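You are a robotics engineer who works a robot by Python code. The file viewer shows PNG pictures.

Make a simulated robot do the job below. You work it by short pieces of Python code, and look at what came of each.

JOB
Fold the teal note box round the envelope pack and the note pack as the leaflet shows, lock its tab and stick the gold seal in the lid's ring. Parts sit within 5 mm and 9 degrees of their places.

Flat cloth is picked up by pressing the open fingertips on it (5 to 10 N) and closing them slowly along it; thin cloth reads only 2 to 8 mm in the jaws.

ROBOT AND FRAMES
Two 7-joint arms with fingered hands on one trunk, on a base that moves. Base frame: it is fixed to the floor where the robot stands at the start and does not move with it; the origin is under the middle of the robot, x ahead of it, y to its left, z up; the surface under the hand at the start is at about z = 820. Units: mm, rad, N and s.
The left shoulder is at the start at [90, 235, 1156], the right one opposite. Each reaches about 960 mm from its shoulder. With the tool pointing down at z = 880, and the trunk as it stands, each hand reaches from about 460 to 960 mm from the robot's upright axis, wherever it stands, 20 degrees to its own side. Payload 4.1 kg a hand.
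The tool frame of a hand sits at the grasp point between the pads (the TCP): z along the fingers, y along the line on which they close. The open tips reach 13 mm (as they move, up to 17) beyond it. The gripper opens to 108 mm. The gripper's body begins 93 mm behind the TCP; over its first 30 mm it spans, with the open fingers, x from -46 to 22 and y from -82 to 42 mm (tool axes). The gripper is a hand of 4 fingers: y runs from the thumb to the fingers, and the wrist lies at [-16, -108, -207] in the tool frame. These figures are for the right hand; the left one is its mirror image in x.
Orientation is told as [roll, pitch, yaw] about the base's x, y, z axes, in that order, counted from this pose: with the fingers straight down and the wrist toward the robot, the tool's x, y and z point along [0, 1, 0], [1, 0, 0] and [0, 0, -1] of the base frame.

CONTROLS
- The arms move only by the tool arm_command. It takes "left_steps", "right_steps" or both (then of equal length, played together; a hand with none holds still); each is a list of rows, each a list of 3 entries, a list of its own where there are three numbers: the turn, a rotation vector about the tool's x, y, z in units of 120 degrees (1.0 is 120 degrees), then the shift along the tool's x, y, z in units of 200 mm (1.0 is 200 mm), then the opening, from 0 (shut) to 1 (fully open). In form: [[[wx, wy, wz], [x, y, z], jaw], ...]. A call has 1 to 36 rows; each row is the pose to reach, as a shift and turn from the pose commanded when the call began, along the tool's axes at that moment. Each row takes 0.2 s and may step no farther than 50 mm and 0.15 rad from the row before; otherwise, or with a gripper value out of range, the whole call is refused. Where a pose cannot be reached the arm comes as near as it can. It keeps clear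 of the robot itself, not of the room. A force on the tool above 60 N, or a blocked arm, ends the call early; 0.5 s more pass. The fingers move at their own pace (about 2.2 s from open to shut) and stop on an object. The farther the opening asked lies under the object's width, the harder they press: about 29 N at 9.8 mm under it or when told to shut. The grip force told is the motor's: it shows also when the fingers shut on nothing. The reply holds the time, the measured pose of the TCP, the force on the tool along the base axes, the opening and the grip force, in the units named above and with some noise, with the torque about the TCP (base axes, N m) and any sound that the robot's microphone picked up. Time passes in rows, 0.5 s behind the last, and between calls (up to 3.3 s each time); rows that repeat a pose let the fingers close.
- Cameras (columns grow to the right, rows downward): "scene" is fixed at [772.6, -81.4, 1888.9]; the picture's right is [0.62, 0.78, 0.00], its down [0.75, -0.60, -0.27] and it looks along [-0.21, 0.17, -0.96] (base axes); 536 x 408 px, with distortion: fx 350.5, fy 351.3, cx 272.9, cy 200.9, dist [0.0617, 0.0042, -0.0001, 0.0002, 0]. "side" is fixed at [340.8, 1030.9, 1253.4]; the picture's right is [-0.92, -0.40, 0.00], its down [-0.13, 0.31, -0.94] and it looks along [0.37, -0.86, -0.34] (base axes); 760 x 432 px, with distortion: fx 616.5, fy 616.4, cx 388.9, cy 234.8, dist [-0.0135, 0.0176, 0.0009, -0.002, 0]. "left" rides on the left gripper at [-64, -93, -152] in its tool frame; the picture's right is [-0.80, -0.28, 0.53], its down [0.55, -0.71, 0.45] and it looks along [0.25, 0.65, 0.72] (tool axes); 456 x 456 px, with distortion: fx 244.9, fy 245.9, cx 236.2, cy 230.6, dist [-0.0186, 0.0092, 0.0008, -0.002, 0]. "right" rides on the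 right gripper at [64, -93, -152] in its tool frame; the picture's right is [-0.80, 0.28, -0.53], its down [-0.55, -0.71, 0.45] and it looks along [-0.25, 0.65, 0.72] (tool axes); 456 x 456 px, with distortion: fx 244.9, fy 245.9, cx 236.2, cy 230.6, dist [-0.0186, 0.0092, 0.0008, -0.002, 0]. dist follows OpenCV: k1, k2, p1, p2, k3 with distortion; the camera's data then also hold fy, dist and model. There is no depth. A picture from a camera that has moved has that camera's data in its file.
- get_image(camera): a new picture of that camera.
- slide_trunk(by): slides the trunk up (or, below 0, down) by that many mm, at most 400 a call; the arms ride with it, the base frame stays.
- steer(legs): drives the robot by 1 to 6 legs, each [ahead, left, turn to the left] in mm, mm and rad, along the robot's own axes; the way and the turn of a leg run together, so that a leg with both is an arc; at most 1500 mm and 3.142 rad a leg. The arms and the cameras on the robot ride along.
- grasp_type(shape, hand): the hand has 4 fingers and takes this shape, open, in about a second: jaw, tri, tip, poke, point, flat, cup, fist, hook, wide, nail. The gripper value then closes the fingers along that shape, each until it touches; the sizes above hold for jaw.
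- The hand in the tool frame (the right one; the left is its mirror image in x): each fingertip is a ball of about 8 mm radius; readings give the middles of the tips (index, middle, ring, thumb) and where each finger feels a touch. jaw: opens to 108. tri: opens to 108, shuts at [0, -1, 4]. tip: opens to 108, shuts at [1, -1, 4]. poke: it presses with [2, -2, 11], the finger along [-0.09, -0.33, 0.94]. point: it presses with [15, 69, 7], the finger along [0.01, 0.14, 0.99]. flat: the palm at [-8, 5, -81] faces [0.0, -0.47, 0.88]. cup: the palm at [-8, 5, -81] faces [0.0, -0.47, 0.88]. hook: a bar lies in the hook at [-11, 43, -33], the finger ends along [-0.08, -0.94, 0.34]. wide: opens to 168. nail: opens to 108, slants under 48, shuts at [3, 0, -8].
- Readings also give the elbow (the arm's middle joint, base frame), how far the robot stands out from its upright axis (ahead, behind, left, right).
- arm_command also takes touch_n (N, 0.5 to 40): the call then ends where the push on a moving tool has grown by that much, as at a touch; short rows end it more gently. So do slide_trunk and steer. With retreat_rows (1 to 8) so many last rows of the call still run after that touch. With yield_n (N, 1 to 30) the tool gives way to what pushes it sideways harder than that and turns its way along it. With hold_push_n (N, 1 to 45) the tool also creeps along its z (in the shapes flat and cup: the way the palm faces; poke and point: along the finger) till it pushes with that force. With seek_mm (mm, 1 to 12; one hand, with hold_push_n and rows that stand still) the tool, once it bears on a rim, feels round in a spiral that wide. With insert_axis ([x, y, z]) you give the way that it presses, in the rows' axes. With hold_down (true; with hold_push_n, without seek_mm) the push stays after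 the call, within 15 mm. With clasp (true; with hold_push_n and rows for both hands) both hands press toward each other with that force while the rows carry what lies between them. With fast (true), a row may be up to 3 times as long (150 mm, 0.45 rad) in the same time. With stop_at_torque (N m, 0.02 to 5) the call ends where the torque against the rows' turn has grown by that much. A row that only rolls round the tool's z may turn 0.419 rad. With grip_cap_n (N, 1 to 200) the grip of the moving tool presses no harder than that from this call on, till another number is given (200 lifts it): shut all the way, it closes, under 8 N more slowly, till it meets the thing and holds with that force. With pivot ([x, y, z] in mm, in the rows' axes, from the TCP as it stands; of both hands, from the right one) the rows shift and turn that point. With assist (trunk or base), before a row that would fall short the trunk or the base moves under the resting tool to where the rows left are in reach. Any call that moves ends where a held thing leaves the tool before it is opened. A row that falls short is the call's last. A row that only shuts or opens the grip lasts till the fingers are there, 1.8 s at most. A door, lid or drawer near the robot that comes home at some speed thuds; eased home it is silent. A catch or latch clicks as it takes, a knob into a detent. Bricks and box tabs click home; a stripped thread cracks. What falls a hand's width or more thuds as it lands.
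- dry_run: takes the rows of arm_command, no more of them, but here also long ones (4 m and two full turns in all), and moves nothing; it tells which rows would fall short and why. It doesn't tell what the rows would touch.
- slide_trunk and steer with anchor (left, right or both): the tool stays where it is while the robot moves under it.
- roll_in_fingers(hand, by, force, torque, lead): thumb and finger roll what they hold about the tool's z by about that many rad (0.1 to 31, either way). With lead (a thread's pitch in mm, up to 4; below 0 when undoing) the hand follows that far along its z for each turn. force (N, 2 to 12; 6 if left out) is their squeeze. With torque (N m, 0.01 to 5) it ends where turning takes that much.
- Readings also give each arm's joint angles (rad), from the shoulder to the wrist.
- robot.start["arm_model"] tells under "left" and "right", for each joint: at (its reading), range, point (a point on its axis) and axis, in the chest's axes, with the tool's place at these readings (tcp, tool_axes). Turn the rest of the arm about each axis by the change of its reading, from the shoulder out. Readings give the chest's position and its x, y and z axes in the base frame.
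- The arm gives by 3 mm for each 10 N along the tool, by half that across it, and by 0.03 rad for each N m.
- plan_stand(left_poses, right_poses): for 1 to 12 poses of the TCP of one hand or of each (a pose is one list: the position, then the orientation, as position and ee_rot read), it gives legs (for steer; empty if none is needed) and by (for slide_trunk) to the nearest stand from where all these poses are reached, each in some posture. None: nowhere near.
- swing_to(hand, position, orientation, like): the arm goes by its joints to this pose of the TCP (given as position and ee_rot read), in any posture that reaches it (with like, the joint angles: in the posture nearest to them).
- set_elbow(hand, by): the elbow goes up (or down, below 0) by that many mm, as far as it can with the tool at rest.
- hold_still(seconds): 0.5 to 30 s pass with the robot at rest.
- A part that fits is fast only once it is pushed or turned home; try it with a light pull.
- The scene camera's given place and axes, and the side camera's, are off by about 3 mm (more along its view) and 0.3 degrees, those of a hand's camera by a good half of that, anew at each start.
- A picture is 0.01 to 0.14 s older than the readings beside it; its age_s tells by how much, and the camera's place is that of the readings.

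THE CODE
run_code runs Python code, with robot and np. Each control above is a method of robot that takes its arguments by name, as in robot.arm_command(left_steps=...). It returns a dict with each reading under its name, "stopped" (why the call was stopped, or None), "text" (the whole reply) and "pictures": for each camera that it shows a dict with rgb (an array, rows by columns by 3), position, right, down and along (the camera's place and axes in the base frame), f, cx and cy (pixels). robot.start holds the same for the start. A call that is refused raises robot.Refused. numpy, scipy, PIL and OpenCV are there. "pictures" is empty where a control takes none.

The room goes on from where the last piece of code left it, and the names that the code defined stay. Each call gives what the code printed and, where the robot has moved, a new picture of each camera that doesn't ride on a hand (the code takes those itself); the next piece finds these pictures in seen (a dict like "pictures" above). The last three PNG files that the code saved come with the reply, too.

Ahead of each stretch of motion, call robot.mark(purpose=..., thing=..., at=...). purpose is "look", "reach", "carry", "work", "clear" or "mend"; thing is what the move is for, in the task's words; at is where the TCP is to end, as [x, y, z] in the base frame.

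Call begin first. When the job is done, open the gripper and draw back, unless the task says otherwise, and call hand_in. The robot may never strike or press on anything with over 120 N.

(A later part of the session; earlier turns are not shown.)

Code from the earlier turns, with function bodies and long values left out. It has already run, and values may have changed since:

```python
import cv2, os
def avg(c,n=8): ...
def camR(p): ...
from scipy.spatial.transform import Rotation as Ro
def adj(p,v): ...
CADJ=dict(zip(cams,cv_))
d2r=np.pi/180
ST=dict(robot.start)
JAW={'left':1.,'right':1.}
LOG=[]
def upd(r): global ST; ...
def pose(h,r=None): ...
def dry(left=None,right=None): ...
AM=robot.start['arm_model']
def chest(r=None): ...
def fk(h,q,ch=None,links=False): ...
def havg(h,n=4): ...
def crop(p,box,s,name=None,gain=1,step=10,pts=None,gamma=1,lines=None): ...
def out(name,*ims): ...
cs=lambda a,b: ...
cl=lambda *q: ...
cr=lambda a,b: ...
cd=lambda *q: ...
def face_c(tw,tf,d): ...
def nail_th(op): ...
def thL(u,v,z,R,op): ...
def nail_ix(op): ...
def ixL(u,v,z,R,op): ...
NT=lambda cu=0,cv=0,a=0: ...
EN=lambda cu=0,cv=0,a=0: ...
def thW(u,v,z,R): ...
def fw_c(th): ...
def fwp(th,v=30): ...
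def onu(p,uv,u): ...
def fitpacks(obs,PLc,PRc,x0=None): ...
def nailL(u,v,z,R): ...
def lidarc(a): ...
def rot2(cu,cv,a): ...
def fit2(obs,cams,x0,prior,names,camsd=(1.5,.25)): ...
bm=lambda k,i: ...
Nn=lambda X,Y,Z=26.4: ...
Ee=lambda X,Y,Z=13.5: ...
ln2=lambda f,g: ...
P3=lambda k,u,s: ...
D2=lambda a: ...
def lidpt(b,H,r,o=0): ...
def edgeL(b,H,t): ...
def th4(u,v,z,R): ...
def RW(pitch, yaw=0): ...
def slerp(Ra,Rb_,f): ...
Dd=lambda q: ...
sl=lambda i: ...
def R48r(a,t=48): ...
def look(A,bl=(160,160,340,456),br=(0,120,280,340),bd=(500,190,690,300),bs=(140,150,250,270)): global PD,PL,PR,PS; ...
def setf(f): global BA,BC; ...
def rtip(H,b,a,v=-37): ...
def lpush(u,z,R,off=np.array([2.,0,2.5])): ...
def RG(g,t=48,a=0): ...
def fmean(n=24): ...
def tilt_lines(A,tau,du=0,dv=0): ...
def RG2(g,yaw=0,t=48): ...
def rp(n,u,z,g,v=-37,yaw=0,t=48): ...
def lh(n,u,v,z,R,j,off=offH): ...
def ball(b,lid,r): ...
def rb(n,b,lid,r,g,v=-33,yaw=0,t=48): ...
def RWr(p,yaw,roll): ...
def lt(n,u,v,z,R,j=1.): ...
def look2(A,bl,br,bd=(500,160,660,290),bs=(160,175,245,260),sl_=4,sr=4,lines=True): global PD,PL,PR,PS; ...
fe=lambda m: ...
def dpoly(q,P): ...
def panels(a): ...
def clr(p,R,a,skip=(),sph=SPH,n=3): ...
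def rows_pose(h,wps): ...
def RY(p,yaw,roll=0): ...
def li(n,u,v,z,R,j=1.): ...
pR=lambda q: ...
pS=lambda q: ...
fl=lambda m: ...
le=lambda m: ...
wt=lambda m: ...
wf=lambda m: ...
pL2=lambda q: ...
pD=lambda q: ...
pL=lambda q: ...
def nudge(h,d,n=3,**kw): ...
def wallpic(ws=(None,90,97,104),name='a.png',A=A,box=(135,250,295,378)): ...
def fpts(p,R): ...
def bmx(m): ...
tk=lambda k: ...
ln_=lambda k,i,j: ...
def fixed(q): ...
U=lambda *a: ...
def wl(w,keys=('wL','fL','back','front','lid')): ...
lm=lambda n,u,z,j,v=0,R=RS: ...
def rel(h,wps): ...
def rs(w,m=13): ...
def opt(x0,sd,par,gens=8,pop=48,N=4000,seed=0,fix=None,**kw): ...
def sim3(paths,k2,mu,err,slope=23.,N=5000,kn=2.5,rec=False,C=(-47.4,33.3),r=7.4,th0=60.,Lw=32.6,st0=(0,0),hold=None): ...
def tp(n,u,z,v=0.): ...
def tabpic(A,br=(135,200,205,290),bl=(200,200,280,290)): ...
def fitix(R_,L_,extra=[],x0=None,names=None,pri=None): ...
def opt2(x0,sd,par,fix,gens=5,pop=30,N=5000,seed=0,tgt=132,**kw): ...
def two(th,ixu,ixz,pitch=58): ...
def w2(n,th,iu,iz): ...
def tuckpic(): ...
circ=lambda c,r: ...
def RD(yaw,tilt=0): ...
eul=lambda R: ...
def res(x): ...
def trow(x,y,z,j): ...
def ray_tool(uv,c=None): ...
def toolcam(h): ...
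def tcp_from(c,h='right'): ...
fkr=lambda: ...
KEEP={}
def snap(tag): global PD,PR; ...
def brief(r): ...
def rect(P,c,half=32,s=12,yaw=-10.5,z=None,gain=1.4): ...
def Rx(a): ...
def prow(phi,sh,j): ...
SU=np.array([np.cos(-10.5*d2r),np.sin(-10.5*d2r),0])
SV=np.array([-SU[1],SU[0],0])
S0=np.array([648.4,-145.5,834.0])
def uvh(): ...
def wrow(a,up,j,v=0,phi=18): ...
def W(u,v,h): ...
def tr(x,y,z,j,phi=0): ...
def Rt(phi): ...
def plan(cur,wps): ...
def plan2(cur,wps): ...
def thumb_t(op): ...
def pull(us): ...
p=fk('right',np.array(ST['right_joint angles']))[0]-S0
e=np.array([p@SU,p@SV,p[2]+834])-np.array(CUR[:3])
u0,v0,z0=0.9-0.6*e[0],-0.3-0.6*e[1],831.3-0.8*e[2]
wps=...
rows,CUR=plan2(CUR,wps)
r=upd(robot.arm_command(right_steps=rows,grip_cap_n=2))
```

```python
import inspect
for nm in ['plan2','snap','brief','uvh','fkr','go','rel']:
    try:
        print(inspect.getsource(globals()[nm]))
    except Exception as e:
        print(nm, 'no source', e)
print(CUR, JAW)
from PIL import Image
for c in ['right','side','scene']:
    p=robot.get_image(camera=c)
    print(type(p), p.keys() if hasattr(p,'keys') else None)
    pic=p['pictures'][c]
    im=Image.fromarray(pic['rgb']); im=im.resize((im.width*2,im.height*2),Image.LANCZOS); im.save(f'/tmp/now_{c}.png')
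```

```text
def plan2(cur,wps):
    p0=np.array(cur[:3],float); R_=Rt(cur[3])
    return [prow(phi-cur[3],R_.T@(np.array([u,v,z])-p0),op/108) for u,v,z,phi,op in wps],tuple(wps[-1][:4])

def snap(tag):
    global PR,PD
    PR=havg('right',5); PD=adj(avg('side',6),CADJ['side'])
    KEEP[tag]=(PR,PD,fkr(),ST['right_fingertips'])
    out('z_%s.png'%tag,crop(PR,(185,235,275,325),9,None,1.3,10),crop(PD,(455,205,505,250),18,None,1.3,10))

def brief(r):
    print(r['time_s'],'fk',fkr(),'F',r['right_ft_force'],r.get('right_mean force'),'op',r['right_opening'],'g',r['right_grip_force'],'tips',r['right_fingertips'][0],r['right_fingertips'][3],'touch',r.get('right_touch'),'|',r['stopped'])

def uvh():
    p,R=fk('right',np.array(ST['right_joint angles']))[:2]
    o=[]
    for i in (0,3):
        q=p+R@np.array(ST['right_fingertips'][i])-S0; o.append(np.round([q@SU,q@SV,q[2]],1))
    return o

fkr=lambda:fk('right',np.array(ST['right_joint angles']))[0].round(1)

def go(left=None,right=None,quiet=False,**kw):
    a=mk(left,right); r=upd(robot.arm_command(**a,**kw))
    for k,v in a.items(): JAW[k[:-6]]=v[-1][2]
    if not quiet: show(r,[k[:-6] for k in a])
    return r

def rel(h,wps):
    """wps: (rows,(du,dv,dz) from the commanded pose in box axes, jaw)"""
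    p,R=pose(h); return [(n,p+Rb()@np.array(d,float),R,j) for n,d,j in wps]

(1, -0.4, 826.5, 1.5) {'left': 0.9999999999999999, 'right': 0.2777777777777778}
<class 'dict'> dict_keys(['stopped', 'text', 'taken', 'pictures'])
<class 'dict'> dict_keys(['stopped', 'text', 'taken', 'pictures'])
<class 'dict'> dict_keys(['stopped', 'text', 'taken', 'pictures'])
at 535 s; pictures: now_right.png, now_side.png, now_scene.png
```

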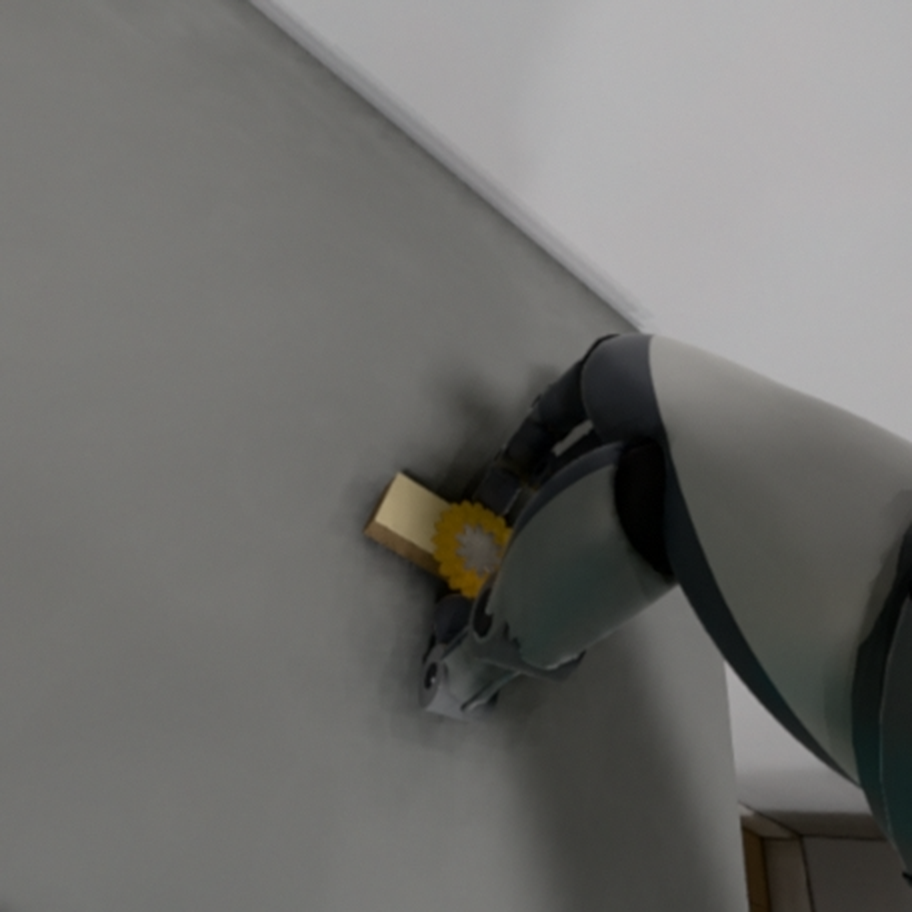

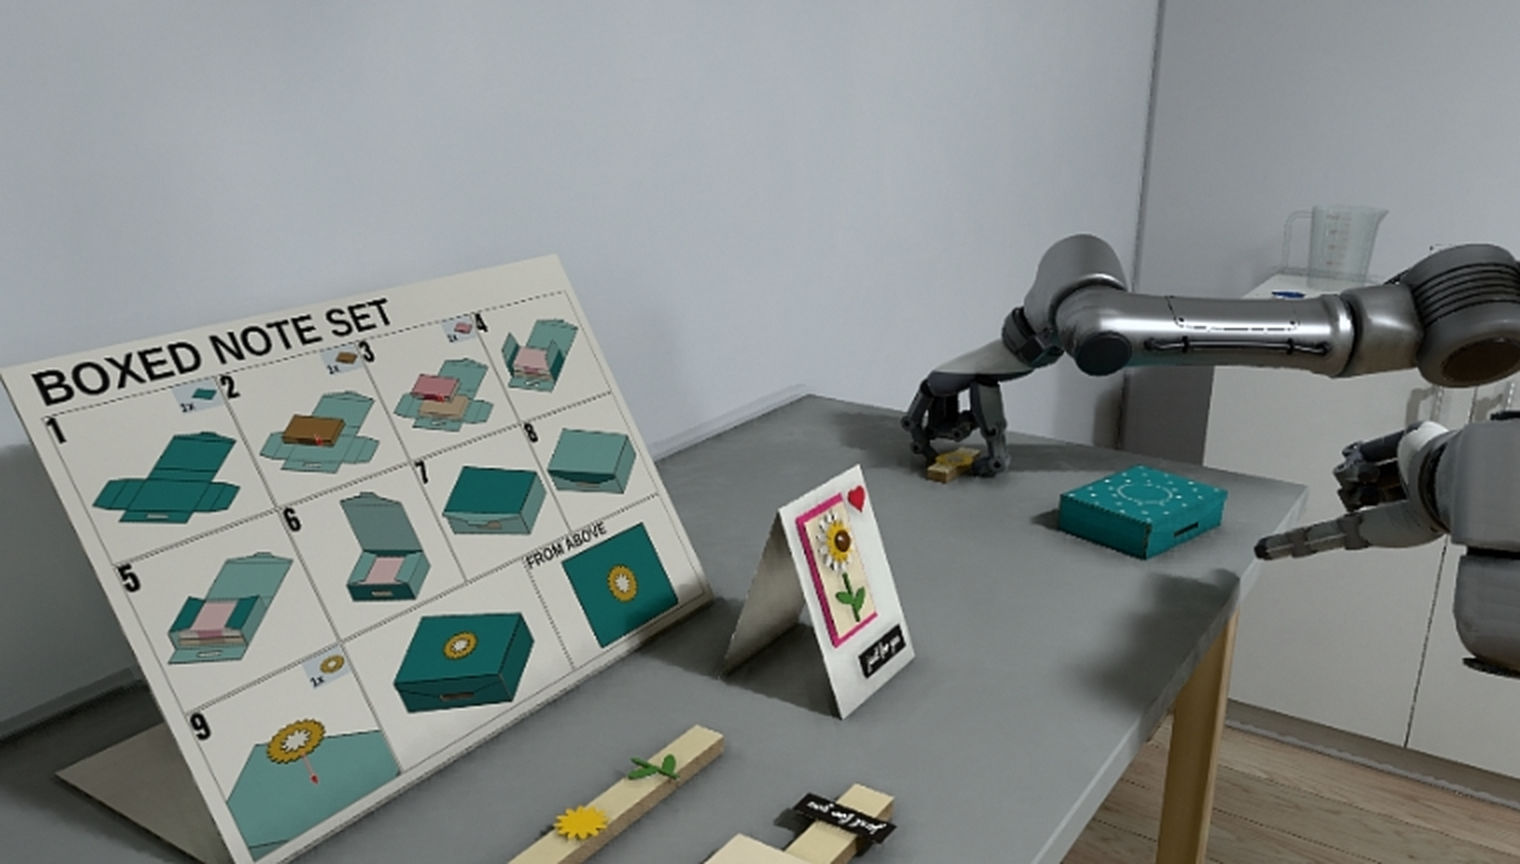

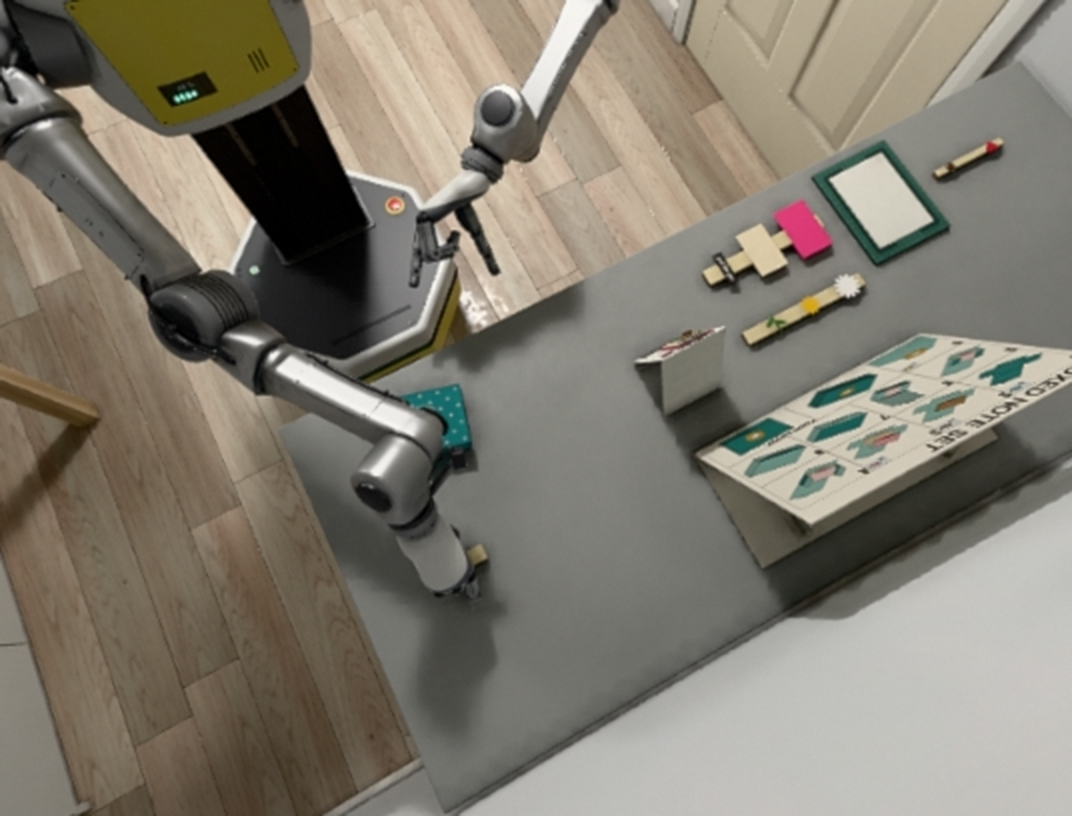

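```python
for i,e in enumerate(LOG):
    if 'right_position' not in e: continue
    p=np.array(e['right_position'])
    if np.linalg.norm(p[:2]-S0[:2])<60:
        q=fk('right',np.array(e['right_joint angles']))[0]-S0
        F=np.array(e.get('right_mean force') or e['right_ft_force'])
        t=e.get('right_touch')
        snd=[k+':'+str(e[k]) for k in e if 'sound' in k.lower() or 'heard' in k.lower()]
        print(i,e['time_s'],e['right_shape'],'uvh',np.round([q@SU,q@SV,q[2]],1),'rot',e['right_ee_rot'],'F',np.round([F@SU,F@SV,F[2]],1),'op',e['right_opening'],'g',e['right_grip_force'],'t',None if not t else (t[0],t[3]),e['stopped'],snd)
```

```text
one, [0.9, -11.8, -8.3]) None []
154 408.9 nail uvh [ 0.1 -2.2  3.5] rot [-0.004, 0.0, -0.183] F [-0.1  0.1 -0.2] op 17.5 g 0.0 t None None []
155 411.2 nail uvh [ 9.5 -1.2  5.6] rot [-0.003, -0.312, -0.187] F [-1.8 -0.1  0.2] op 32.1 g 0.1 t (None, [-0.8, -20.3, -2.0]) None []
156 413.8 nail uvh [-5.4 -3.1  2.6] rot [-0.002, -0.312, -0.189] F [-2.9 -1.4  2.5] op 0.2 g 11.9 t ([3.4, 0.8, -4.5], [-2.2, -3.6, -1.6]) None []
157 416.0 nail uvh [-2.7 -2.1  7.4] rot [-0.003, -0.307, -0.187] F [-6.3  0.3 -5.2] op 0.2 g 12.3 t ([3.6, -1.8, -9.9], [-1.3, -2.9, -1.8]) None []
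158 417.5 nail uvh [-2.7 -2.1  7.4] rot [-0.001, -0.307, -0.187] F [-6.8 -0.1 -6. ] op 0.2 g 11.9 t ([3.7, -1.2, -9.8], [-2.4, -3.0, -1.3]) None []
159 419.0 nail uvh [-2.7 -2.1  7.4] rot [-0.001, -0.307, -0.187] F [-7.1 -0.  -5.7] op 0.2 g 11.3 t ([3.1, -1.1, -9.0], [-1.5, -2.2, -1.4]) None []
160 421.1 nail uvh [-3.9 -3.1  9. ] rot [-0.003, -0.304, -0.189] F [ -7.3   0.6 -12.5] op 0.2 g 24.2 t ([3.9, -2.8, -9.0], [-1.3, -2.7, -3.2]) None []
161 422.1 nail uvh [-3.9 -3.1  9. ] rot [-0.003, -0.304, -0.189] F [ -6.9   0.1 -12.4] op 0.2 g 23.7 t ([4.0, -1.6, -7.7], [-1.8, -2.8, -2.7]) None []
162 424.4 nail uvh [-4.3 -2.5 14.9] rot [-0.001, -0.315, -0.182] F [ -3.5   1.3 -14.2] op 0.2 g 28.9 t ([-0.4, -1.8, -2.8], [-2.2, -3.6, -0.7]) None []
163 428.4 nail uvh [-4.2 -2.8 14.8] rot [-0.001, -0.315, -0.182] F [ -4.7   1.6 -11.9] op 0.2 g 29.0 t ([-1.0, -1.7, -0.6], [-2.7, -3.8, 1.0]) None []
164 432.4 nail uvh [-4.3 -2.9 14.8] rot [-0.001, -0.315, -0.182] F [ -5.    1.6 -11.4] op 0.2 g 28.7 t ([-0.5, -2.1, -1.1], [-2.4, -2.9, 1.2]) None []
165 435.8 nail uvh [ 7.  -3.3 16.6] rot [-0.003, -0.007, -0.185] F [-1.8 -0.2 -1.5] op 0.2 g 29.3 t None None []
166 440.9 nail uvh [ 0.7 -1.6  2.5] rot [-0.004, -0.005, -0.185] F [-0.7  0.4 -0.5] op 15.9 g 9.5 t ([-2.6, 11.8, -1.0], [-4.2, -10.2, -1.5]) None []
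167 442.4 nail uvh [1.9 0.5 3.9] rot [-0.004, -0.007, -0.186] F [-0.2 -0.6  0.6] op 13.4 g 2.5 t (None, [-1.7, -6.4, -2.9]) None []
168 444.2 nail uvh [ 2.  -0.1  3.8] rot [-0.004, -0.007, -0.184] F [-1.  -1.1  3.4] op 6.6 g 5.0 t ([0.5, 7.0, 0.2], [5.7, -6.1, -0.7]) None []
169 446.9 nail uvh [ 1.7 -1.  10.9] rot [-0.004, -0.007, -0.186] F [-0.2 -0.2  0.5] op 0.0 g 5.1 t ([3.6, 1.2, -5.1], [-0.4, -1.6, -4.2]) None []
170 448.7 nail uvh [ 1.9 -0.6  8.1] rot [-0.006, -0.007, -0.186] F [-0.2  0.1  0.2] op 26.3 g 0.0 t None None []
171 450.7 nail uvh [ 5.  -0.3  2.1] rot [-0.002, -0.015, -0.186] F [-1.1 -1.2 12.2] op 25.9 g 0.0 t ([5.4, 17.4, 0.8], [5.4, -16.6, 0.0]) None []
172 453.2 nail uvh [5.6 0.5 1.3] rot [-0.002, -0.02, -0.18] F [ 1.7 -1.5 28.7] op 25.1 g 0.1 t ([4.2, 17.7, 1.1], [4.7, -16.4, 0.1]) None []
173 454.9 nail uvh [ 2.6 -0.6 -1.2] rot [-0.006, -0.031, -0.186] F [-0.1 -1.   1. ] op 44.2 g 0.0 t None None []
174 457.5 nail uvh [ 2.6 -0.2 -3. ] rot [-0.009, -0.033, -0.182] F [-0.1  0.1  3.1] op 36.9 g 3.2 t ([-0.3, 20.8, -6.9], [0.2, -20.1, -8.0]) None []
175 460.4 nail uvh [ 1.9 -0.1  0.6] rot [-0.003, -0.028, -0.189] F [-3.1  1.8  3.6] op 25.0 g 23.2 t ([0.1, 19.1, -0.2], [-1.5, -19.2, -2.3]) None []
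176 461.4 nail uvh [0.9 0.2 3. ] rot [-0.003, -0.028, -0.187] F [0.2 1.  4.3] op 16.1 g 0.1 t ([7.1, 9.8, -1.3], [6.1, -9.3, -0.4]) stopped in row 3 (right hand): the held thing left the tool; the commanded pose is now the measured one []
177 465.6 nail uvh [ 8.  -2.5  3.8] rot [-0.006, -0.309, -0.19] F [ 0.3  0.1 -0.7] op 32.0 g 0.1 t None None []
178 468.5 nail uvh [-5.7 -5.5  4.1] rot [0.001, -0.316, -0.192] F [ 1.  -2.2  3.7] op 0.2 g 28.7 t ([1.4, 0.9, -5.0], [-0.4, -0.2, -5.9]) None []
179 470.2 nail uvh [-9.5 -5.9  9.3] rot [-0.004, -0.306, -0.192] F [  7.7   2.8 -12.4] op 0.0 g 29.4 t ([2.6, 0.9, -6.0], [1.9, 1.6, -6.9]) None []
180 471.2 nail uvh [-10.6  -4.4  12.5] rot [-0.004, -0.304, -0.19] F [  7.3   4.2 -17.8] op 0.0 g 29.3 t ([2.4, 1.0, -5.7], [2.4, -0.3, -6.9]) None []
181 472.1 nail uvh [-9.8 -6.4 16.7] rot [0.0, -0.304, -0.192] F [  3.1   0.9 -13.2] op 0.0 g 28.9 t ([0.5, -0.1, -0.1], [-0.8, -1.3, 0.7]) None []
182 473.4 nail uvh [-7.9 -4.2 31.4] rot [-0.002, -0.318, -0.191] F [ 0.6 -0.3  0.5] op 0.0 g 28.7 t None stopped in row 2 (right hand): the held thing left the tool; the commanded pose is now the measured one []
183 475.8 nail uvh [ 2.1 -4.6 -1.8] rot [0.001, -0.029, -0.19] F [ 0.3 -0.7  0.3] op 44.0 g 0.1 t None None []
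184 478.6 nail uvh [ 3.1 -3.9 -6.2] rot [0.001, -0.029, -0.19] F [-0.8 -1.2  4.8] op 35.5 g 2.5 t ([1.8, 19.0, -8.4], [-2.2, -19.5, -8.6]) None []
185 480.9 nail uvh [ 1.9 -3.9 -4.4] rot [0.001, -0.033, -0.192] F [-5.4 -3.   4.6] op 28.4 g 14.4 t ([0.7, 12.4, -5.9], [1.0, -18.2, -8.8]) None []
186 482.8 nail uvh [10.  -4.4 -6.5] rot [-0.003, -0.029, -0.189] F [-10.8  -1.2   4.2] op 34.6 g 13.9 t ([3.4, 12.9, -7.9], [-2.0, -24.6, -9.4]) None []
187 486.3 nail uvh [ 3.4 -1.6  3.6] rot [0.005, -0.025, -0.191] F [ 0.4 -0.2  3.2] op 0.1 g 0.1 t ([7.2, 3.8, -1.7], None) None []
188 488.0 nail uvh [ 2.9 -8.6  4. ] rot [0.005, -0.023, -0.19] F [0.1 1.9 4.9] op 0.1 g 10.3 t None None []
189 491.3 nail uvh [8.1 5.9 7.6] rot [0.003, -0.319, -0.19] F [-0.4 -0.3  0.2] op 32.0 g 0.0 t None None []
190 494.4 nail uvh [-8.2  3.3  0.6] rot [0.005, -0.32, -0.191] F [-2.5 -1.5  4.3] op 3.5 g 5.4 t ([6.1, -2.9, -4.5], [2.4, -6.2, -5.2]) None []
191 495.7 nail uvh [-9.5  3.6  4.8] rot [0.003, -0.319, -0.191] F [-0.4  0.9  1.3] op 0.0 g 6.1 t None stopped in row 5 (right hand): the held thing left the tool; the commanded pose is now the measured one []
192 497.2 nail uvh [-3.5 -1.2 54.5] rot [0.003, -0.393, -0.192] F [ 0.4 -0.5  0.2] op 37.0 g 0.0 t None None []
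193 498.1 tip uvh [-3.7 -1.6 54.3] rot [0.003, -0.393, -0.192] F [-0.  -0.5  0.7] op 99.2 g 0.1 t None None []
194 502.9 tip uvh [-7.9 -2.5 26.9] rot [0.003, -0.393, -0.192] F [ 0.   0.5 -0.6] op 24.2 g 0.0 t None None []
195 505.4 tip uvh [-3.6 -0.4 17.1] rot [0.004, -0.297, -0.192] F [-7.7 -0.6 -0.1] op 19.3 g 14.0 t (None, [-3.2, -16.3, 10.3]) None []
196 507.1 tip uvh [-9.5 -2.5 13.5] rot [0.005, -0.387, -0.194] F [0.  0.4 0.2] op 24.8 g 0.0 t None None []
197 509.2 tip uvh [-1.8 -3.7 15.5] rot [0.001, -0.304, -0.195] F [-0.8 -0.4 -0.1] op 11.4 g 3.4 t ([2.1, 0.1, -0.5], [1.9, -3.3, 4.5]) None []
198 510.0 tip uvh [-2.2 -1.3 17.3] rot [0.001, -0.304, -0.195] F [-1.9  1.6  2.2] op 13.6 g 0.1 t (None, [-0.3, -10.3, 1.7]) stopped in row 2 (right hand): the held thing left the tool; the commanded pose is now the measured one []
199 512.3 tip uvh [-2.3 -3.7 15.4] rot [0.001, -0.302, -0.197] F [-1.  -0.4  0.2] op 0.2 g 28.7 t ([2.6, -3.4, 1.7], [1.0, -5.2, 3.2]) None []
200 513.8 tip uvh [-2.7 -3.  22.9] rot [-0.001, -0.295, -0.195] F [ -3.    2.2 -21. ] op 0.2 g 29.4 t ([2.8, -5.7, 2.1], [0.0, -6.8, 4.8]) None []
201 515.7 tip uvh [ 0.8 -2.1 32.5] rot [0.003, -0.303, -0.195] F [ 0.3 -0.6 -0.9] op 0.2 g 25.6 t None None []
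202 517.4 tip uvh [ 1.  -4.6 43.9] rot [0.004, -0.079, -0.195] F [-0.3  0.1  0.5] op 29.8 g 0.0 t None None []
203 518.3 nail uvh [ 0.5 -6.8 42.2] rot [0.004, -0.079, -0.195] F [ 0.8 -0.3  0.1] op 102.3 g 0.0 t None None []
204 522.0 nail uvh [ 1.7 -6.4 13.6] rot [0.004, -0.079, -0.195] F [ 0.5 -0.2 -0.3] op 28.1 g 0.1 t None None []
205 524.6 nail uvh [ 2.6 -3.8 -0.1] rot [0.006, -0.105, -0.191] F [-3.2 -3.2 19.7] op 28.0 g 0.2 t (None, [5.3, -16.0, -1.5]) None []
206 526.6 nail uvh [ 3.7 -3.8 -2.8] rot [0.009, -0.107, -0.187] F [-1.8 -5.1 37.2] op 29.4 g 0.0 t ([5.0, 19.0, 0.5], [5.4, -15.2, -2.1]) None []
207 528.5 nail uvh [ 1.7 -1.6 -1.4] rot [0.0, -0.035, -0.194] F [-0.3 -0.1 -0.6] op 44.5 g 0.1 t None None []
208 531.4 nail uvh [ 1.7 -0.7 -8.3] rot [0.002, -0.035, -0.192] F [-1.6 -0.   2.6] op 30.6 g 0.1 t (None, [4.7, -20.2, -0.1]) stopped in row 11 (right hand): the held thing left the tool; the commanded pose is now the measured one []
209 535.2 nail uvh [ 1.8  0.  -6.8] rot [0.001, -0.037, -0.194] F [ 1.  -0.   0.1] op 36.9 g 2.3 t ([1.2, 20.4, -9.0], [-0.7, -19.0, -10.8]) None []
at 535 s; pictures: none, as the robot has not moved
```

```python
for i,e in enumerate(LOG[:155]):
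    if 'right_position' not in e: continue
    p=np.array(e['right_position'])
    if np.linalg.norm(p[:2]-S0[:2])<60:
        q=fk('right',np.array(e['right_joint angles']))[0]-S0
        F=np.array(e.get('right_mean force') or e['right_ft_force'])
        t=e.get('right_touch')
        print(i,e['time_s'],e['right_shape'],np.round([q@SU,q@SV,q[2]],1),e['right_ee_rot'][1],'F',np.round([F@SU,F@SV,F[2]],1),'op',e['right_opening'],'g',e['right_grip_force'],None if not t else (t[0],t[3]),(e['stopped'] or '')[:60])
```

```text
141 382.1 nail [ 4.3 -1.8 21.3] -0.002 F [-0.8 -0.3 -0.2] op 46.6 g 0.0 None 
142 384.8 nail [ 0.5 -2.   3.6] 0.0 F [ 1.  -0.2  0.6] op 31.2 g 3.8 ([0.1, 20.5, 0.2], [1.3, -19.3, -0.9]) 
143 386.1 nail [-0.2 -2.6 16.8] 0.0 F [-0.   0.8 -0.7] op 16.6 g 5.3 None stopped in row 3 (right hand): the held thing left the tool;
144 390.1 nail [ 1.9  0.5 -0.3] -0.002 F [ 0.7 -0.1  2.1] op 34.6 g 5.1 ([-0.3, 19.6, -5.0], [0.3, -20.1, -5.0]) 
145 391.2 nail [ 1.  -1.8  9.6] 0.0 F [ 2.2 -1.1  2. ] op 29.0 g 5.9 ([-1.5, 17.9, -1.8], [-2.3, -15.6, -3.3]) 
146 392.1 nail [ 1.7 -1.3  3. ] 0.0 F [-0.7 -0.4  2.5] op 28.7 g 4.0 ([-0.8, 20.4, -0.4], [-2.8, -18.8, -1.1]) 
147 393.2 nail [ 1.9 -0.2  1.3] -0.004 F [1.4 1.2 4.9] op 30.3 g 1.6 ([0.0, 19.9, -0.9], [-2.1, -19.3, -0.8]) 
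148 395.8 nail [ 1.1 -1.  -4.6] 0.0 F [ 0.1  0.1 -0.2] op 36.5 g 1.7 (None, [1.6, -19.2, -9.1]) 
149 396.9 nail [ 1.5 -1.   2.6] 0.0 F [0.6 0.  0.7] op 32.2 g 0.1 None 
150 398.8 nail [ 1.6 -2.2 13.2] 0.0 F [0.2 0.4 0.1] op 28.9 g 0.0 None stopped in row 5 (right hand): the held thing left the tool;
151 401.7 nail [ 2.4 -2.3 -8.1] 0.0 F [0.1 0.1 0.8] op 28.7 g 2.8 None 
152 403.7 nail [ 3.2 -1.5 -6.4] 0.0 F [ 0.  -0.1  0.1] op 28.8 g 0.1 None 
153 405.7 nail [ 2.1 -0.  -1.5] 0.0 F [-0.2 -0.   0.1] op 19.9 g 1.0 (None, [0.9, -11.8, -8.3]) 
154 408.9 nail [ 0.1 -2.2  3.5] 0.0 F [-0.1  0.1 -0.2] op 17.5 g 0.0 None
at 535 s; pictures: none, as the robot has not moved
```

```python
P=havg('right',10)
a=rect(P,np.array([648.4,-145.5,834.0]),half=45,s=9)
b=crop(P,(170,220,290,340),7,None,1.3,10)
out('r.png',a,b)
```

```text
at 535 s; pictures: r.png
```

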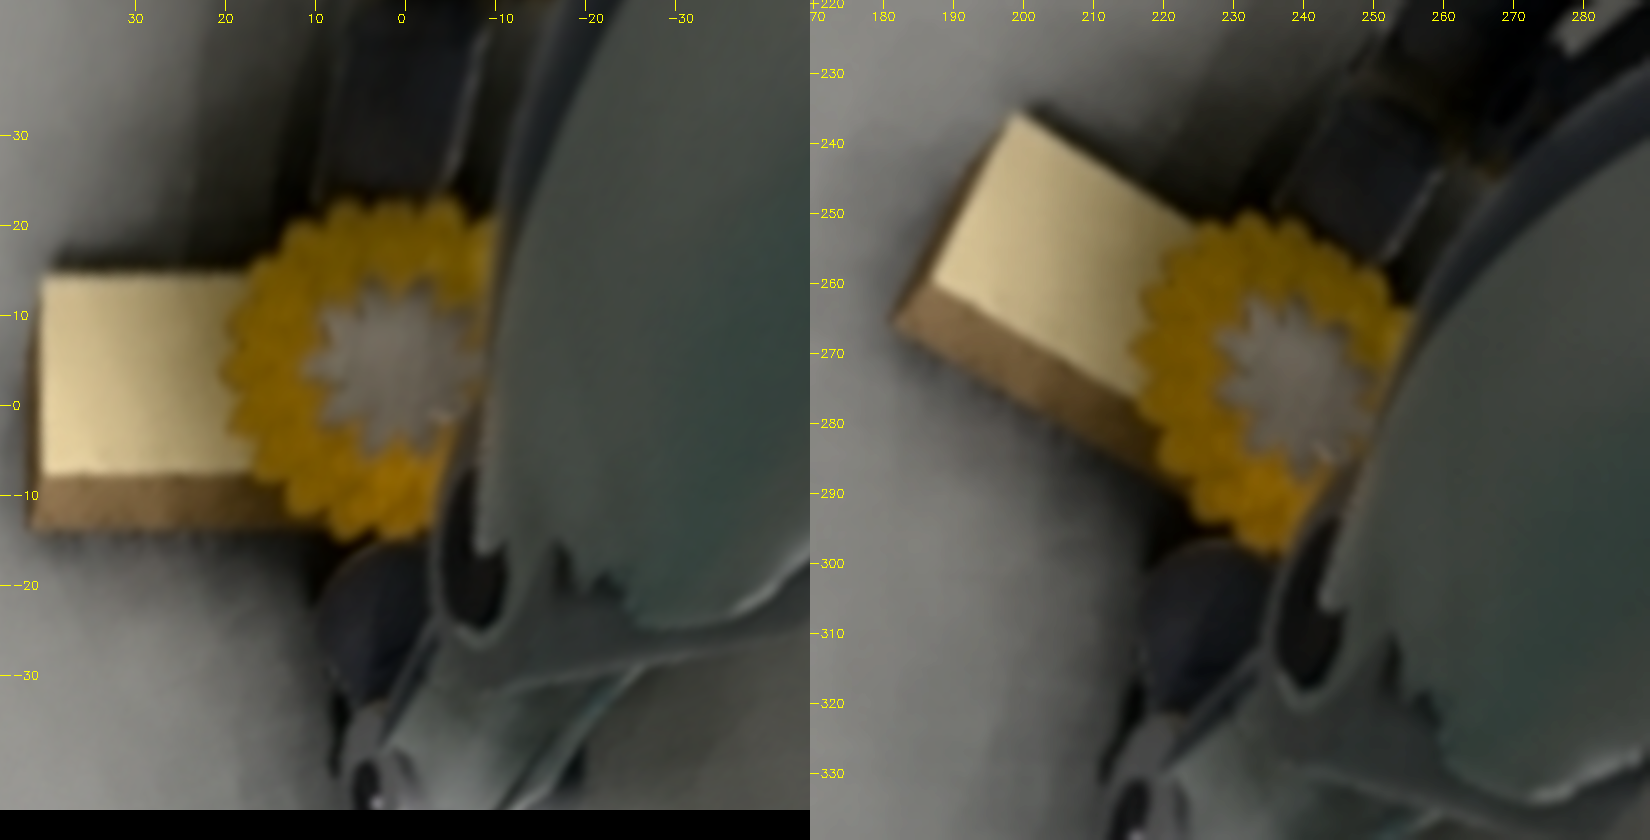

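```python
for h in ['right','left']:
    for yaw in [79,-101]:
        poses=[[650,-146,835,0,0,yaw*d2r],[650,-146,890,0,0,yaw*d2r],[452,-62,856,0,0,(yaw-14)*d2r],[452,-62,890,0,0,(yaw-14)*d2r]]
        for sub,nm in [(poses[:2],'pick'),(poses,'both')]:
            try:
                r=robot.plan_stand(**{h+'_poses':sub}); print(h,yaw,nm,r['text'][:400].replace('\n',' | '))
            except Exception as e: print(h,yaw,nm,'ERR',e)
for j in robot.start['arm_model']['right'] if isinstance(robot.start['arm_model']['right'],list) else robot.start['arm_model']['right'].items(): print(j)
```

```text
right 79 pick legs: [[225.0, 75.0, 0.0]] | by: 0.0
right 79 both legs: [[225.0, 75.0, 0.0]] | by: 0.0
right -101 pick legs: [[225.0, 150.0, 0.0]] | by: 0.0
right -101 both legs: [[225.0, 150.0, 0.0]] | by: 0.0
left 79 pick legs: [[225.0, -225.0, 0.0]] | by: 0.0
left 79 both legs: [[225.0, -225.0, 0.0]] | by: 0.0
left -101 pick legs: [[225.0, 0.0, 0.0], [0.0, 0.0, -0.262]] | by: 0.0
left -101 both legs: [[225.0, 0.0, 0.0], [0.0, 0.0, -0.262]] | by: 0.0
('at', [1.12486, 1.27322, -0.55292, 1.75929, -1.88321, 1.54165, -2.48901])
('range', [[-1.15192, 2.96706], [-0.40143, 2.56563], [-2.56563, 2.56563], [0.03491, 2.51327], [-2.86234, 2.86234], [-2.00713, 2.00713], [-3.00197, 3.00197]])
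('point', [[65.2, -164.8, 0.7], [84.7, -234.7, 12.7], [143.0, -333.6, 14.4], [302.9, -550.2, 33.4], [391.6, -510.0, 85.1], [505.7, -321.8, 164.0], [539.1, -321.9, 120.3]])
('axis', [[-0.0013, -0.9551, 0.2963], [-0.4277, -0.2673, -0.8635], [0.5076, -0.8615, 0.0153], [-0.4119, -0.227, 0.8825], [0.6482, 0.6077, 0.4589], [-0.4828, 0.794, -0.3695], [0.6075, -0.0002, -0.7943]])
('slides', [False, False, False, False, False, False, False])
('tcp', [615.4, -305.7, -42.2])
('tool_axes', [[-0.0006, 1.0, -0.0007], [1.0, 0.0006, 0.0072], [0.0072, -0.0007, -1.0]])
at 535 s; pictures: scene, side
```

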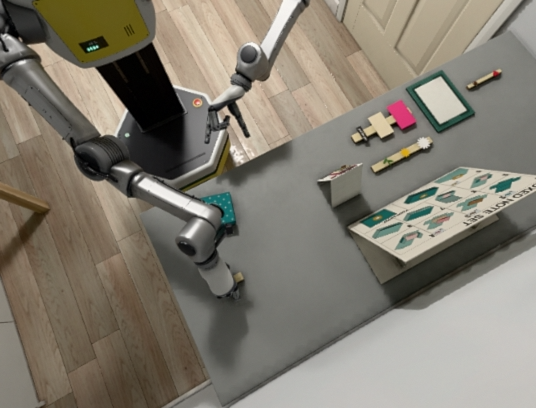

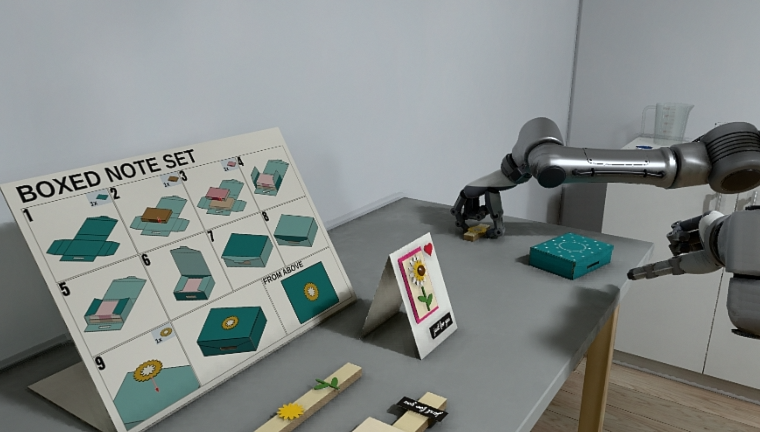

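```python
def backp(P,u,v,z):
    K=np.array([[P['f'],0,P['cx']],[0,P.get('fy',P['f']),P['cy']],[0,0,1.]])
    n=cv2.undistortPoints(np.array([[[u,v]]],float),K,np.array(P.get('dist',[0]*5),float))[0,0]
    d=camR(P).T@np.array([n[0],n[1],1]); p=np.array(P['position'],float); return (p+d*(z-p[2])/d[2]).round(0)
Ps=adj(avg('scene',3),CADJ['scene'])
for nm,(u,v,z) in dict(card1=(333,207,821),card2=(362,190,821),cardtop1=(330,181,945),cardtop2=(363,163,945),cardf=(318,180,821),edge1=(141,214,821),edge2=(300,138,821),leaf=(348,228,821)).items(): print(nm,backp(Ps,u,v,z))
def ikb(h,q0,p,R,ch,it=200):
    q=np.array(q0,float); rg=np.array(AM[h]['range'])
    for _ in range(it):
        P_,R_=fk(h,q,ch); e=np.r_[(p-P_)/300,Ro.from_matrix(R@R_.T).as_rotvec()]
        if np.abs(e).max()<2e-4: break
        J=np.zeros((6,7))
        for i in range(7):
            qq=q.copy(); qq[i]+=1e-4; P2,R2=fk(h,qq,ch); J[:,i]=np.r_[(P2-P_)/300,Ro.from_matrix(R2@R_.T).as_rotvec()]/1e-4
        q=np.clip(q+J.T@np.linalg.solve(J@J.T+1e-3*np.eye(6),e*min(1,0.2/np.abs(e).max())),rg[:,0]+.05,rg[:,1]-.05)
    return q,np.abs(e).max()
def chat(x,y,hd):
    cp,cR=chest(); bx,by,bh=ST['robot x, y, heading']; M=Ro.from_euler('z',hd-bh).as_matrix()
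    return M@(cp-[bx,by,0])+[x,y,0],M@cR
bx,by,bh=ST['robot x, y, heading']
for tgt in [(20,40,0),(0,-40,15),(0,-80,25),(30,0,10)]:
    q=np.array(ST['right_joint angles']); worst=0
    for t in np.linspace(0,1,8):
        ch=chat(bx+(tgt[0]-bx)*t,by+(tgt[1]-by)*t,bh+(tgt[2]*d2r-bh)*t); q,e=ikb('right',q,np.array([650,-146,865.]),RD(-10.5),ch); worst=max(worst,e)
    for yw in np.linspace(-10.5,79.5,8):
        q,e=ikb('right',q,np.array([650,-146,865.]),RD(yw),ch); worst=max(worst,e)
    L=fk('left',np.array(ST['left_joint angles']),ch,True)
    print(tgt,'err',round(worst,4),q.round(2),'elbow',fk('right',q,ch,True)[2][3].round(0),'wrist',fk('right',q,ch,True)[2][5].round(0),'left tcp',L[0].round(0),'lw',L[2][5].round(0),'lel',L[2][3].round(0))
```

```text
card1 [670. 242. 821.]
card2 [685. 351. 821.]
cardtop1 [620. 248. 945.]
cardtop2 [637. 357. 945.]
cardf [573. 263. 821.]
edge1 [ 316. -242.  821.]
edge2 [423. 311. 821.]
leaf [750. 234. 821.]
(20, 40, 0) err 0.0002 [ 0.67  0.6  -0.29  1.8   1.31 -1.64 -0.58] elbow [ 359. -377.  926.] wrist [ 646. -256. 1072.] left tcp [514. 209. 914.] lw [ 385.  372. 1020.] lel [ 203.  646. 1084.]
(0, -40, 15) err 0.0033 [ 0.5   0.74 -0.16  1.95  1.28 -1.58 -0.41] elbow [ 391. -426.  918.] wrist [ 646. -255. 1072.] left tcp [434. 251. 914.] lw [ 266.  375. 1020.] lel [  20.  592. 1084.]
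(0, -80, 25) err 0.0008 [ 0.38  1.16 -0.32  2.07  1.43 -1.17 -0.25] elbow [ 428. -515. 1014.] wrist [ 646. -255. 1072.] left tcp [377. 282. 914.] lw [ 190.  375. 1020.] lel [ -90.  546. 1084.]
(30, 0, 10) err 0.004 [ 0.5   0.77 -0.22  1.99  1.34 -1.56 -0.43] elbow [ 386. -426.  925.] wrist [ 646. -255. 1072.] left tcp [487. 252. 914.] lw [ 332.  391. 1020.] lel [ 105.  628. 1084.]
at 535 s; pictures: none, as the robot has not moved
```

```python
robot.mark(purpose='mend',thing='gold seal',at=[650,-146,865])
rows,CUR=plan2(CUR,[(1,-0.4,826.8,1.5,37),(1,-0.4,827.5,1.5,44),(1,-0.4,831,1.3,45),(1,-0.4,841,1,45),(1,-0.4,854,0.5,45),(1,-0.4,863,0,45),(1,-0.4,866,0,45)])
r=upd(robot.arm_command(right_steps=rows,grip_cap_n=5)); JAW['right']=45/108; brief(r)
if not r['stopped']:
    r=upd(robot.steer(legs=[[186,-61,0.43]],anchor='right')); brief(r); print(r['robot x, y, heading'],r['right_position'],r['right_ee_rot'],r['right_joint angles'],r['right_elbow'],r["right joints allow a turn about the tool's z of"],r['left_position'])
P=havg('right',5); out('r.png',rect(P,np.array([648.4,-145.5,834.0]),half=45,s=9),crop(P,(0,0,456,456),1.8,None,1.2,0))
```

```text
537.6 fk [ 648.6 -145.3  867.6] F [0.5, 0.0, -0.8] None op 44.8 g 0.0 tips [-0.7, 29.9, -7.9] [-1.1, -30.3, -8.7] touch None | None
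544.3 fk [ 644.4 -148.1  864.7] F [-0.7, 0.4, 0.5] None op 44.8 g 0.1 tips [-0.7, 29.9, -7.9] [-1.1, -30.3, -8.7] touch None | stopped in leg 1: the robot was blocked (the scanner: something stands in an arm's way); the commanded pose is now the measured one
Traceback (most recent call last):
  File "code307", line 6, in <module>
    r=upd(robot.steer(legs=[[186,-61,0.43]],anchor='right')); brief(r); print(r['robot x, y, heading'],r['right_position'],r['right_ee_rot'],r['right_joint angles'],r['right_elbow'],r["right joints allow a turn about the tool's z of"],r['left_position'])
                                                                                                                                                                                      ~^^^^^^^^^^^^^^^^^^^^^^^^^^^^^^^^^^^^^^^^^^^^^^^^^^^
KeyError: "right joints allow a turn about the tool's z of"
at 544 s; pictures: scene, side
```

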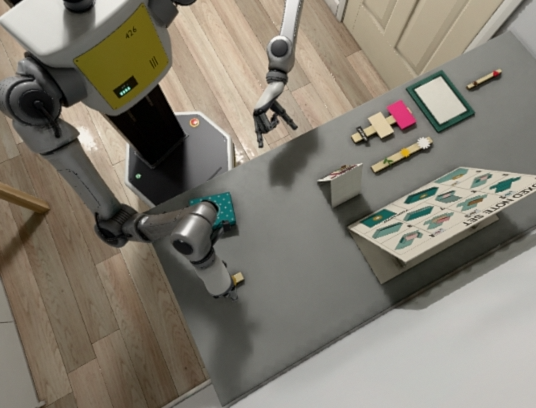

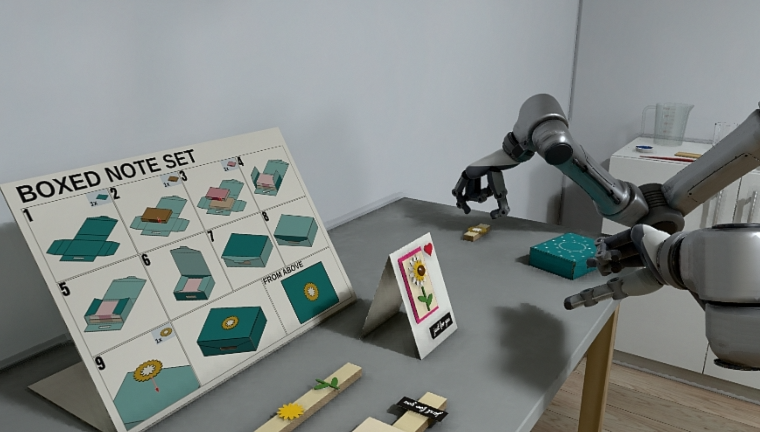

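```python
print(ST['text'])
p,R=pose('right')
dry(right=[(14,p+[0,0,0],RD(79.5),45/108)])
```

```text
time_s: 544.3
left_position: [400.8, 229.6, 911.1]
left_ee_rot: [1.003, -0.15, -1.639]
left_ft_force: [-0.9, 0.3, 0.7]
left_torque: [-0.03, -0.01, 0.01]
left_opening: 105.7
left_grip_force: 0.0
left_shape: nail
left_fingertips: [[-0.3, 61.0, 2.9], [8.8, -4.0, -50.6], [26.5, -6.9, -60.5], [7.4, -60.8, 1.9]]
left_joint angles: [0.45, 1.407, -1.023, 2.29, -0.6, -0.016, 0.586]
left_elbow: [9.4, 598.4, 1083.9]
right_position: [649.5, -149.8, 862.7]
right_ee_rot: [0.003, -0.011, -0.196]
right_ft_force: [-0.7, 0.4, 0.5]
right_torque: [-0.01, -0.02, -0.01]
right_opening: 44.8
right_grip_force: 0.1
right_shape: nail
right_fingertips: [[-0.7, 29.9, -7.9], [-9.4, -3.7, -50.8], [-26.9, -8.2, -60.3], [-1.1, -30.3, -8.7]]
right_joint angles: [0.579, 0.361, -0.34, 1.88, 0.068, -1.827, 0.84]
right_elbow: [320.1, -306.4, 860.4]
the right forearm leant on something, up to 9 N
trunk travel left (down, up): [-652.0, 288.0]
robot x, y, heading: [-51.2, -24.5, 0.184]
stands out: [735.0, 289.0, 676.0, 414.0]
chest position: [-51.3, -25.7, 1144.6]
chest axes: [[0.9831, 0.183, -0.0027], [-0.183, 0.9831, -0.0006], [0.0026, 0.0011, 1.0]]
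stops so far: 1
stopped in leg 1: the robot was blocked (the scanner: something stands in an arm's way); the commanded pose is now the measured one
{'right_steps': (14, array([0.  , 0.16]))}
every row is in reach
right fingertips at the last pose, as now bent (base frame): [[655.0, -118.0, 870.0], [658.0, -153.0, 913.0], [675.0, -160.0, 922.0], [645.0, -177.0, 871.0]]
at 544 s; pictures: scene, side
```

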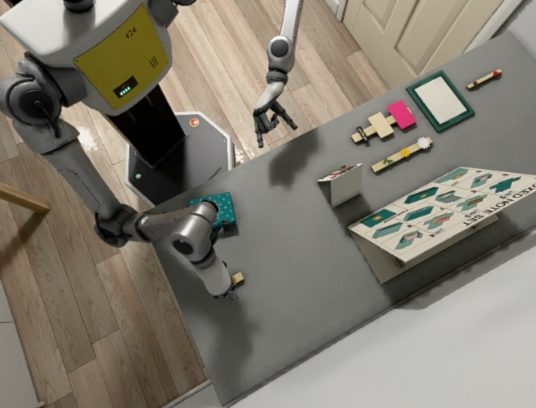

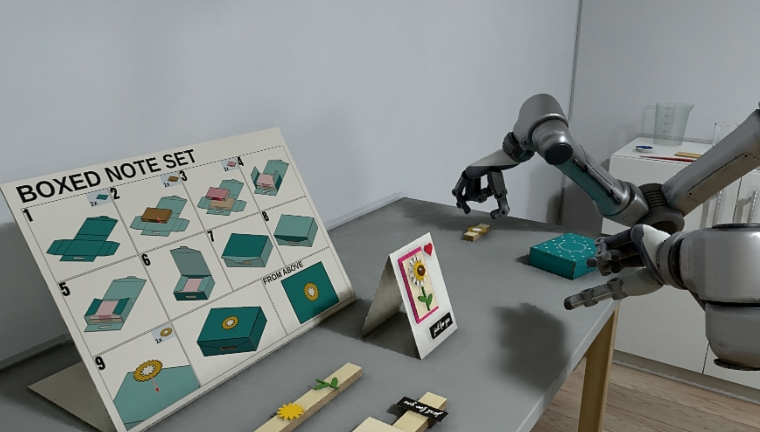

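```python
robot.mark(purpose='mend',thing='right elbow off the table corner',at=[650,-150,863])
r=upd(robot.set_elbow(hand='right',by=170)); brief(r); print(r['right_position'],r['right_ee_rot'],r['right_joint angles'],r['right_elbow']); print([l for l in r['text'].split('\n') if 'leant' in l or 'elbow' in l])
P=havg('right',5); out('r.png',rect(P,np.array([648.4,-145.5,834.0]),half=45,s=9),crop(P,(0,0,456,456),1.8,None,1.2,0))
p,R=pose('right')
dry(right=[(16,p+[0,0,0],RD(79.5),45/108)])
```

```text
545.9 fk [ 645.4 -149.2  866.4] F [-0.4, 0.3, 0.1] None op 44.8 g 0.1 tips [-0.7, 29.9, -7.9] [-1.1, -30.3, -8.7] touch None | None
[649.8, -149.7, 862.6] [0.001, -0.012, -0.195] [0.895, 0.942, -1.019, 1.997, 0.581, -1.564, 1.532] [380.0, -446.4, 1033.8]
['left_elbow: [13.4, 600.0, 1082.0]', 'right_elbow: [380.0, -446.4, 1033.8]', 'the right forearm leant on something, up to 6 N']
{'right_steps': (16, array([0.  , 0.14]))}
every row is in reach
right fingertips at the last pose, as now bent (base frame): [[655.0, -118.0, 870.0], [658.0, -153.0, 913.0], [675.0, -161.0, 922.0], [645.0, -177.0, 871.0]]
at 546 s; pictures: scene, side, r.png
```

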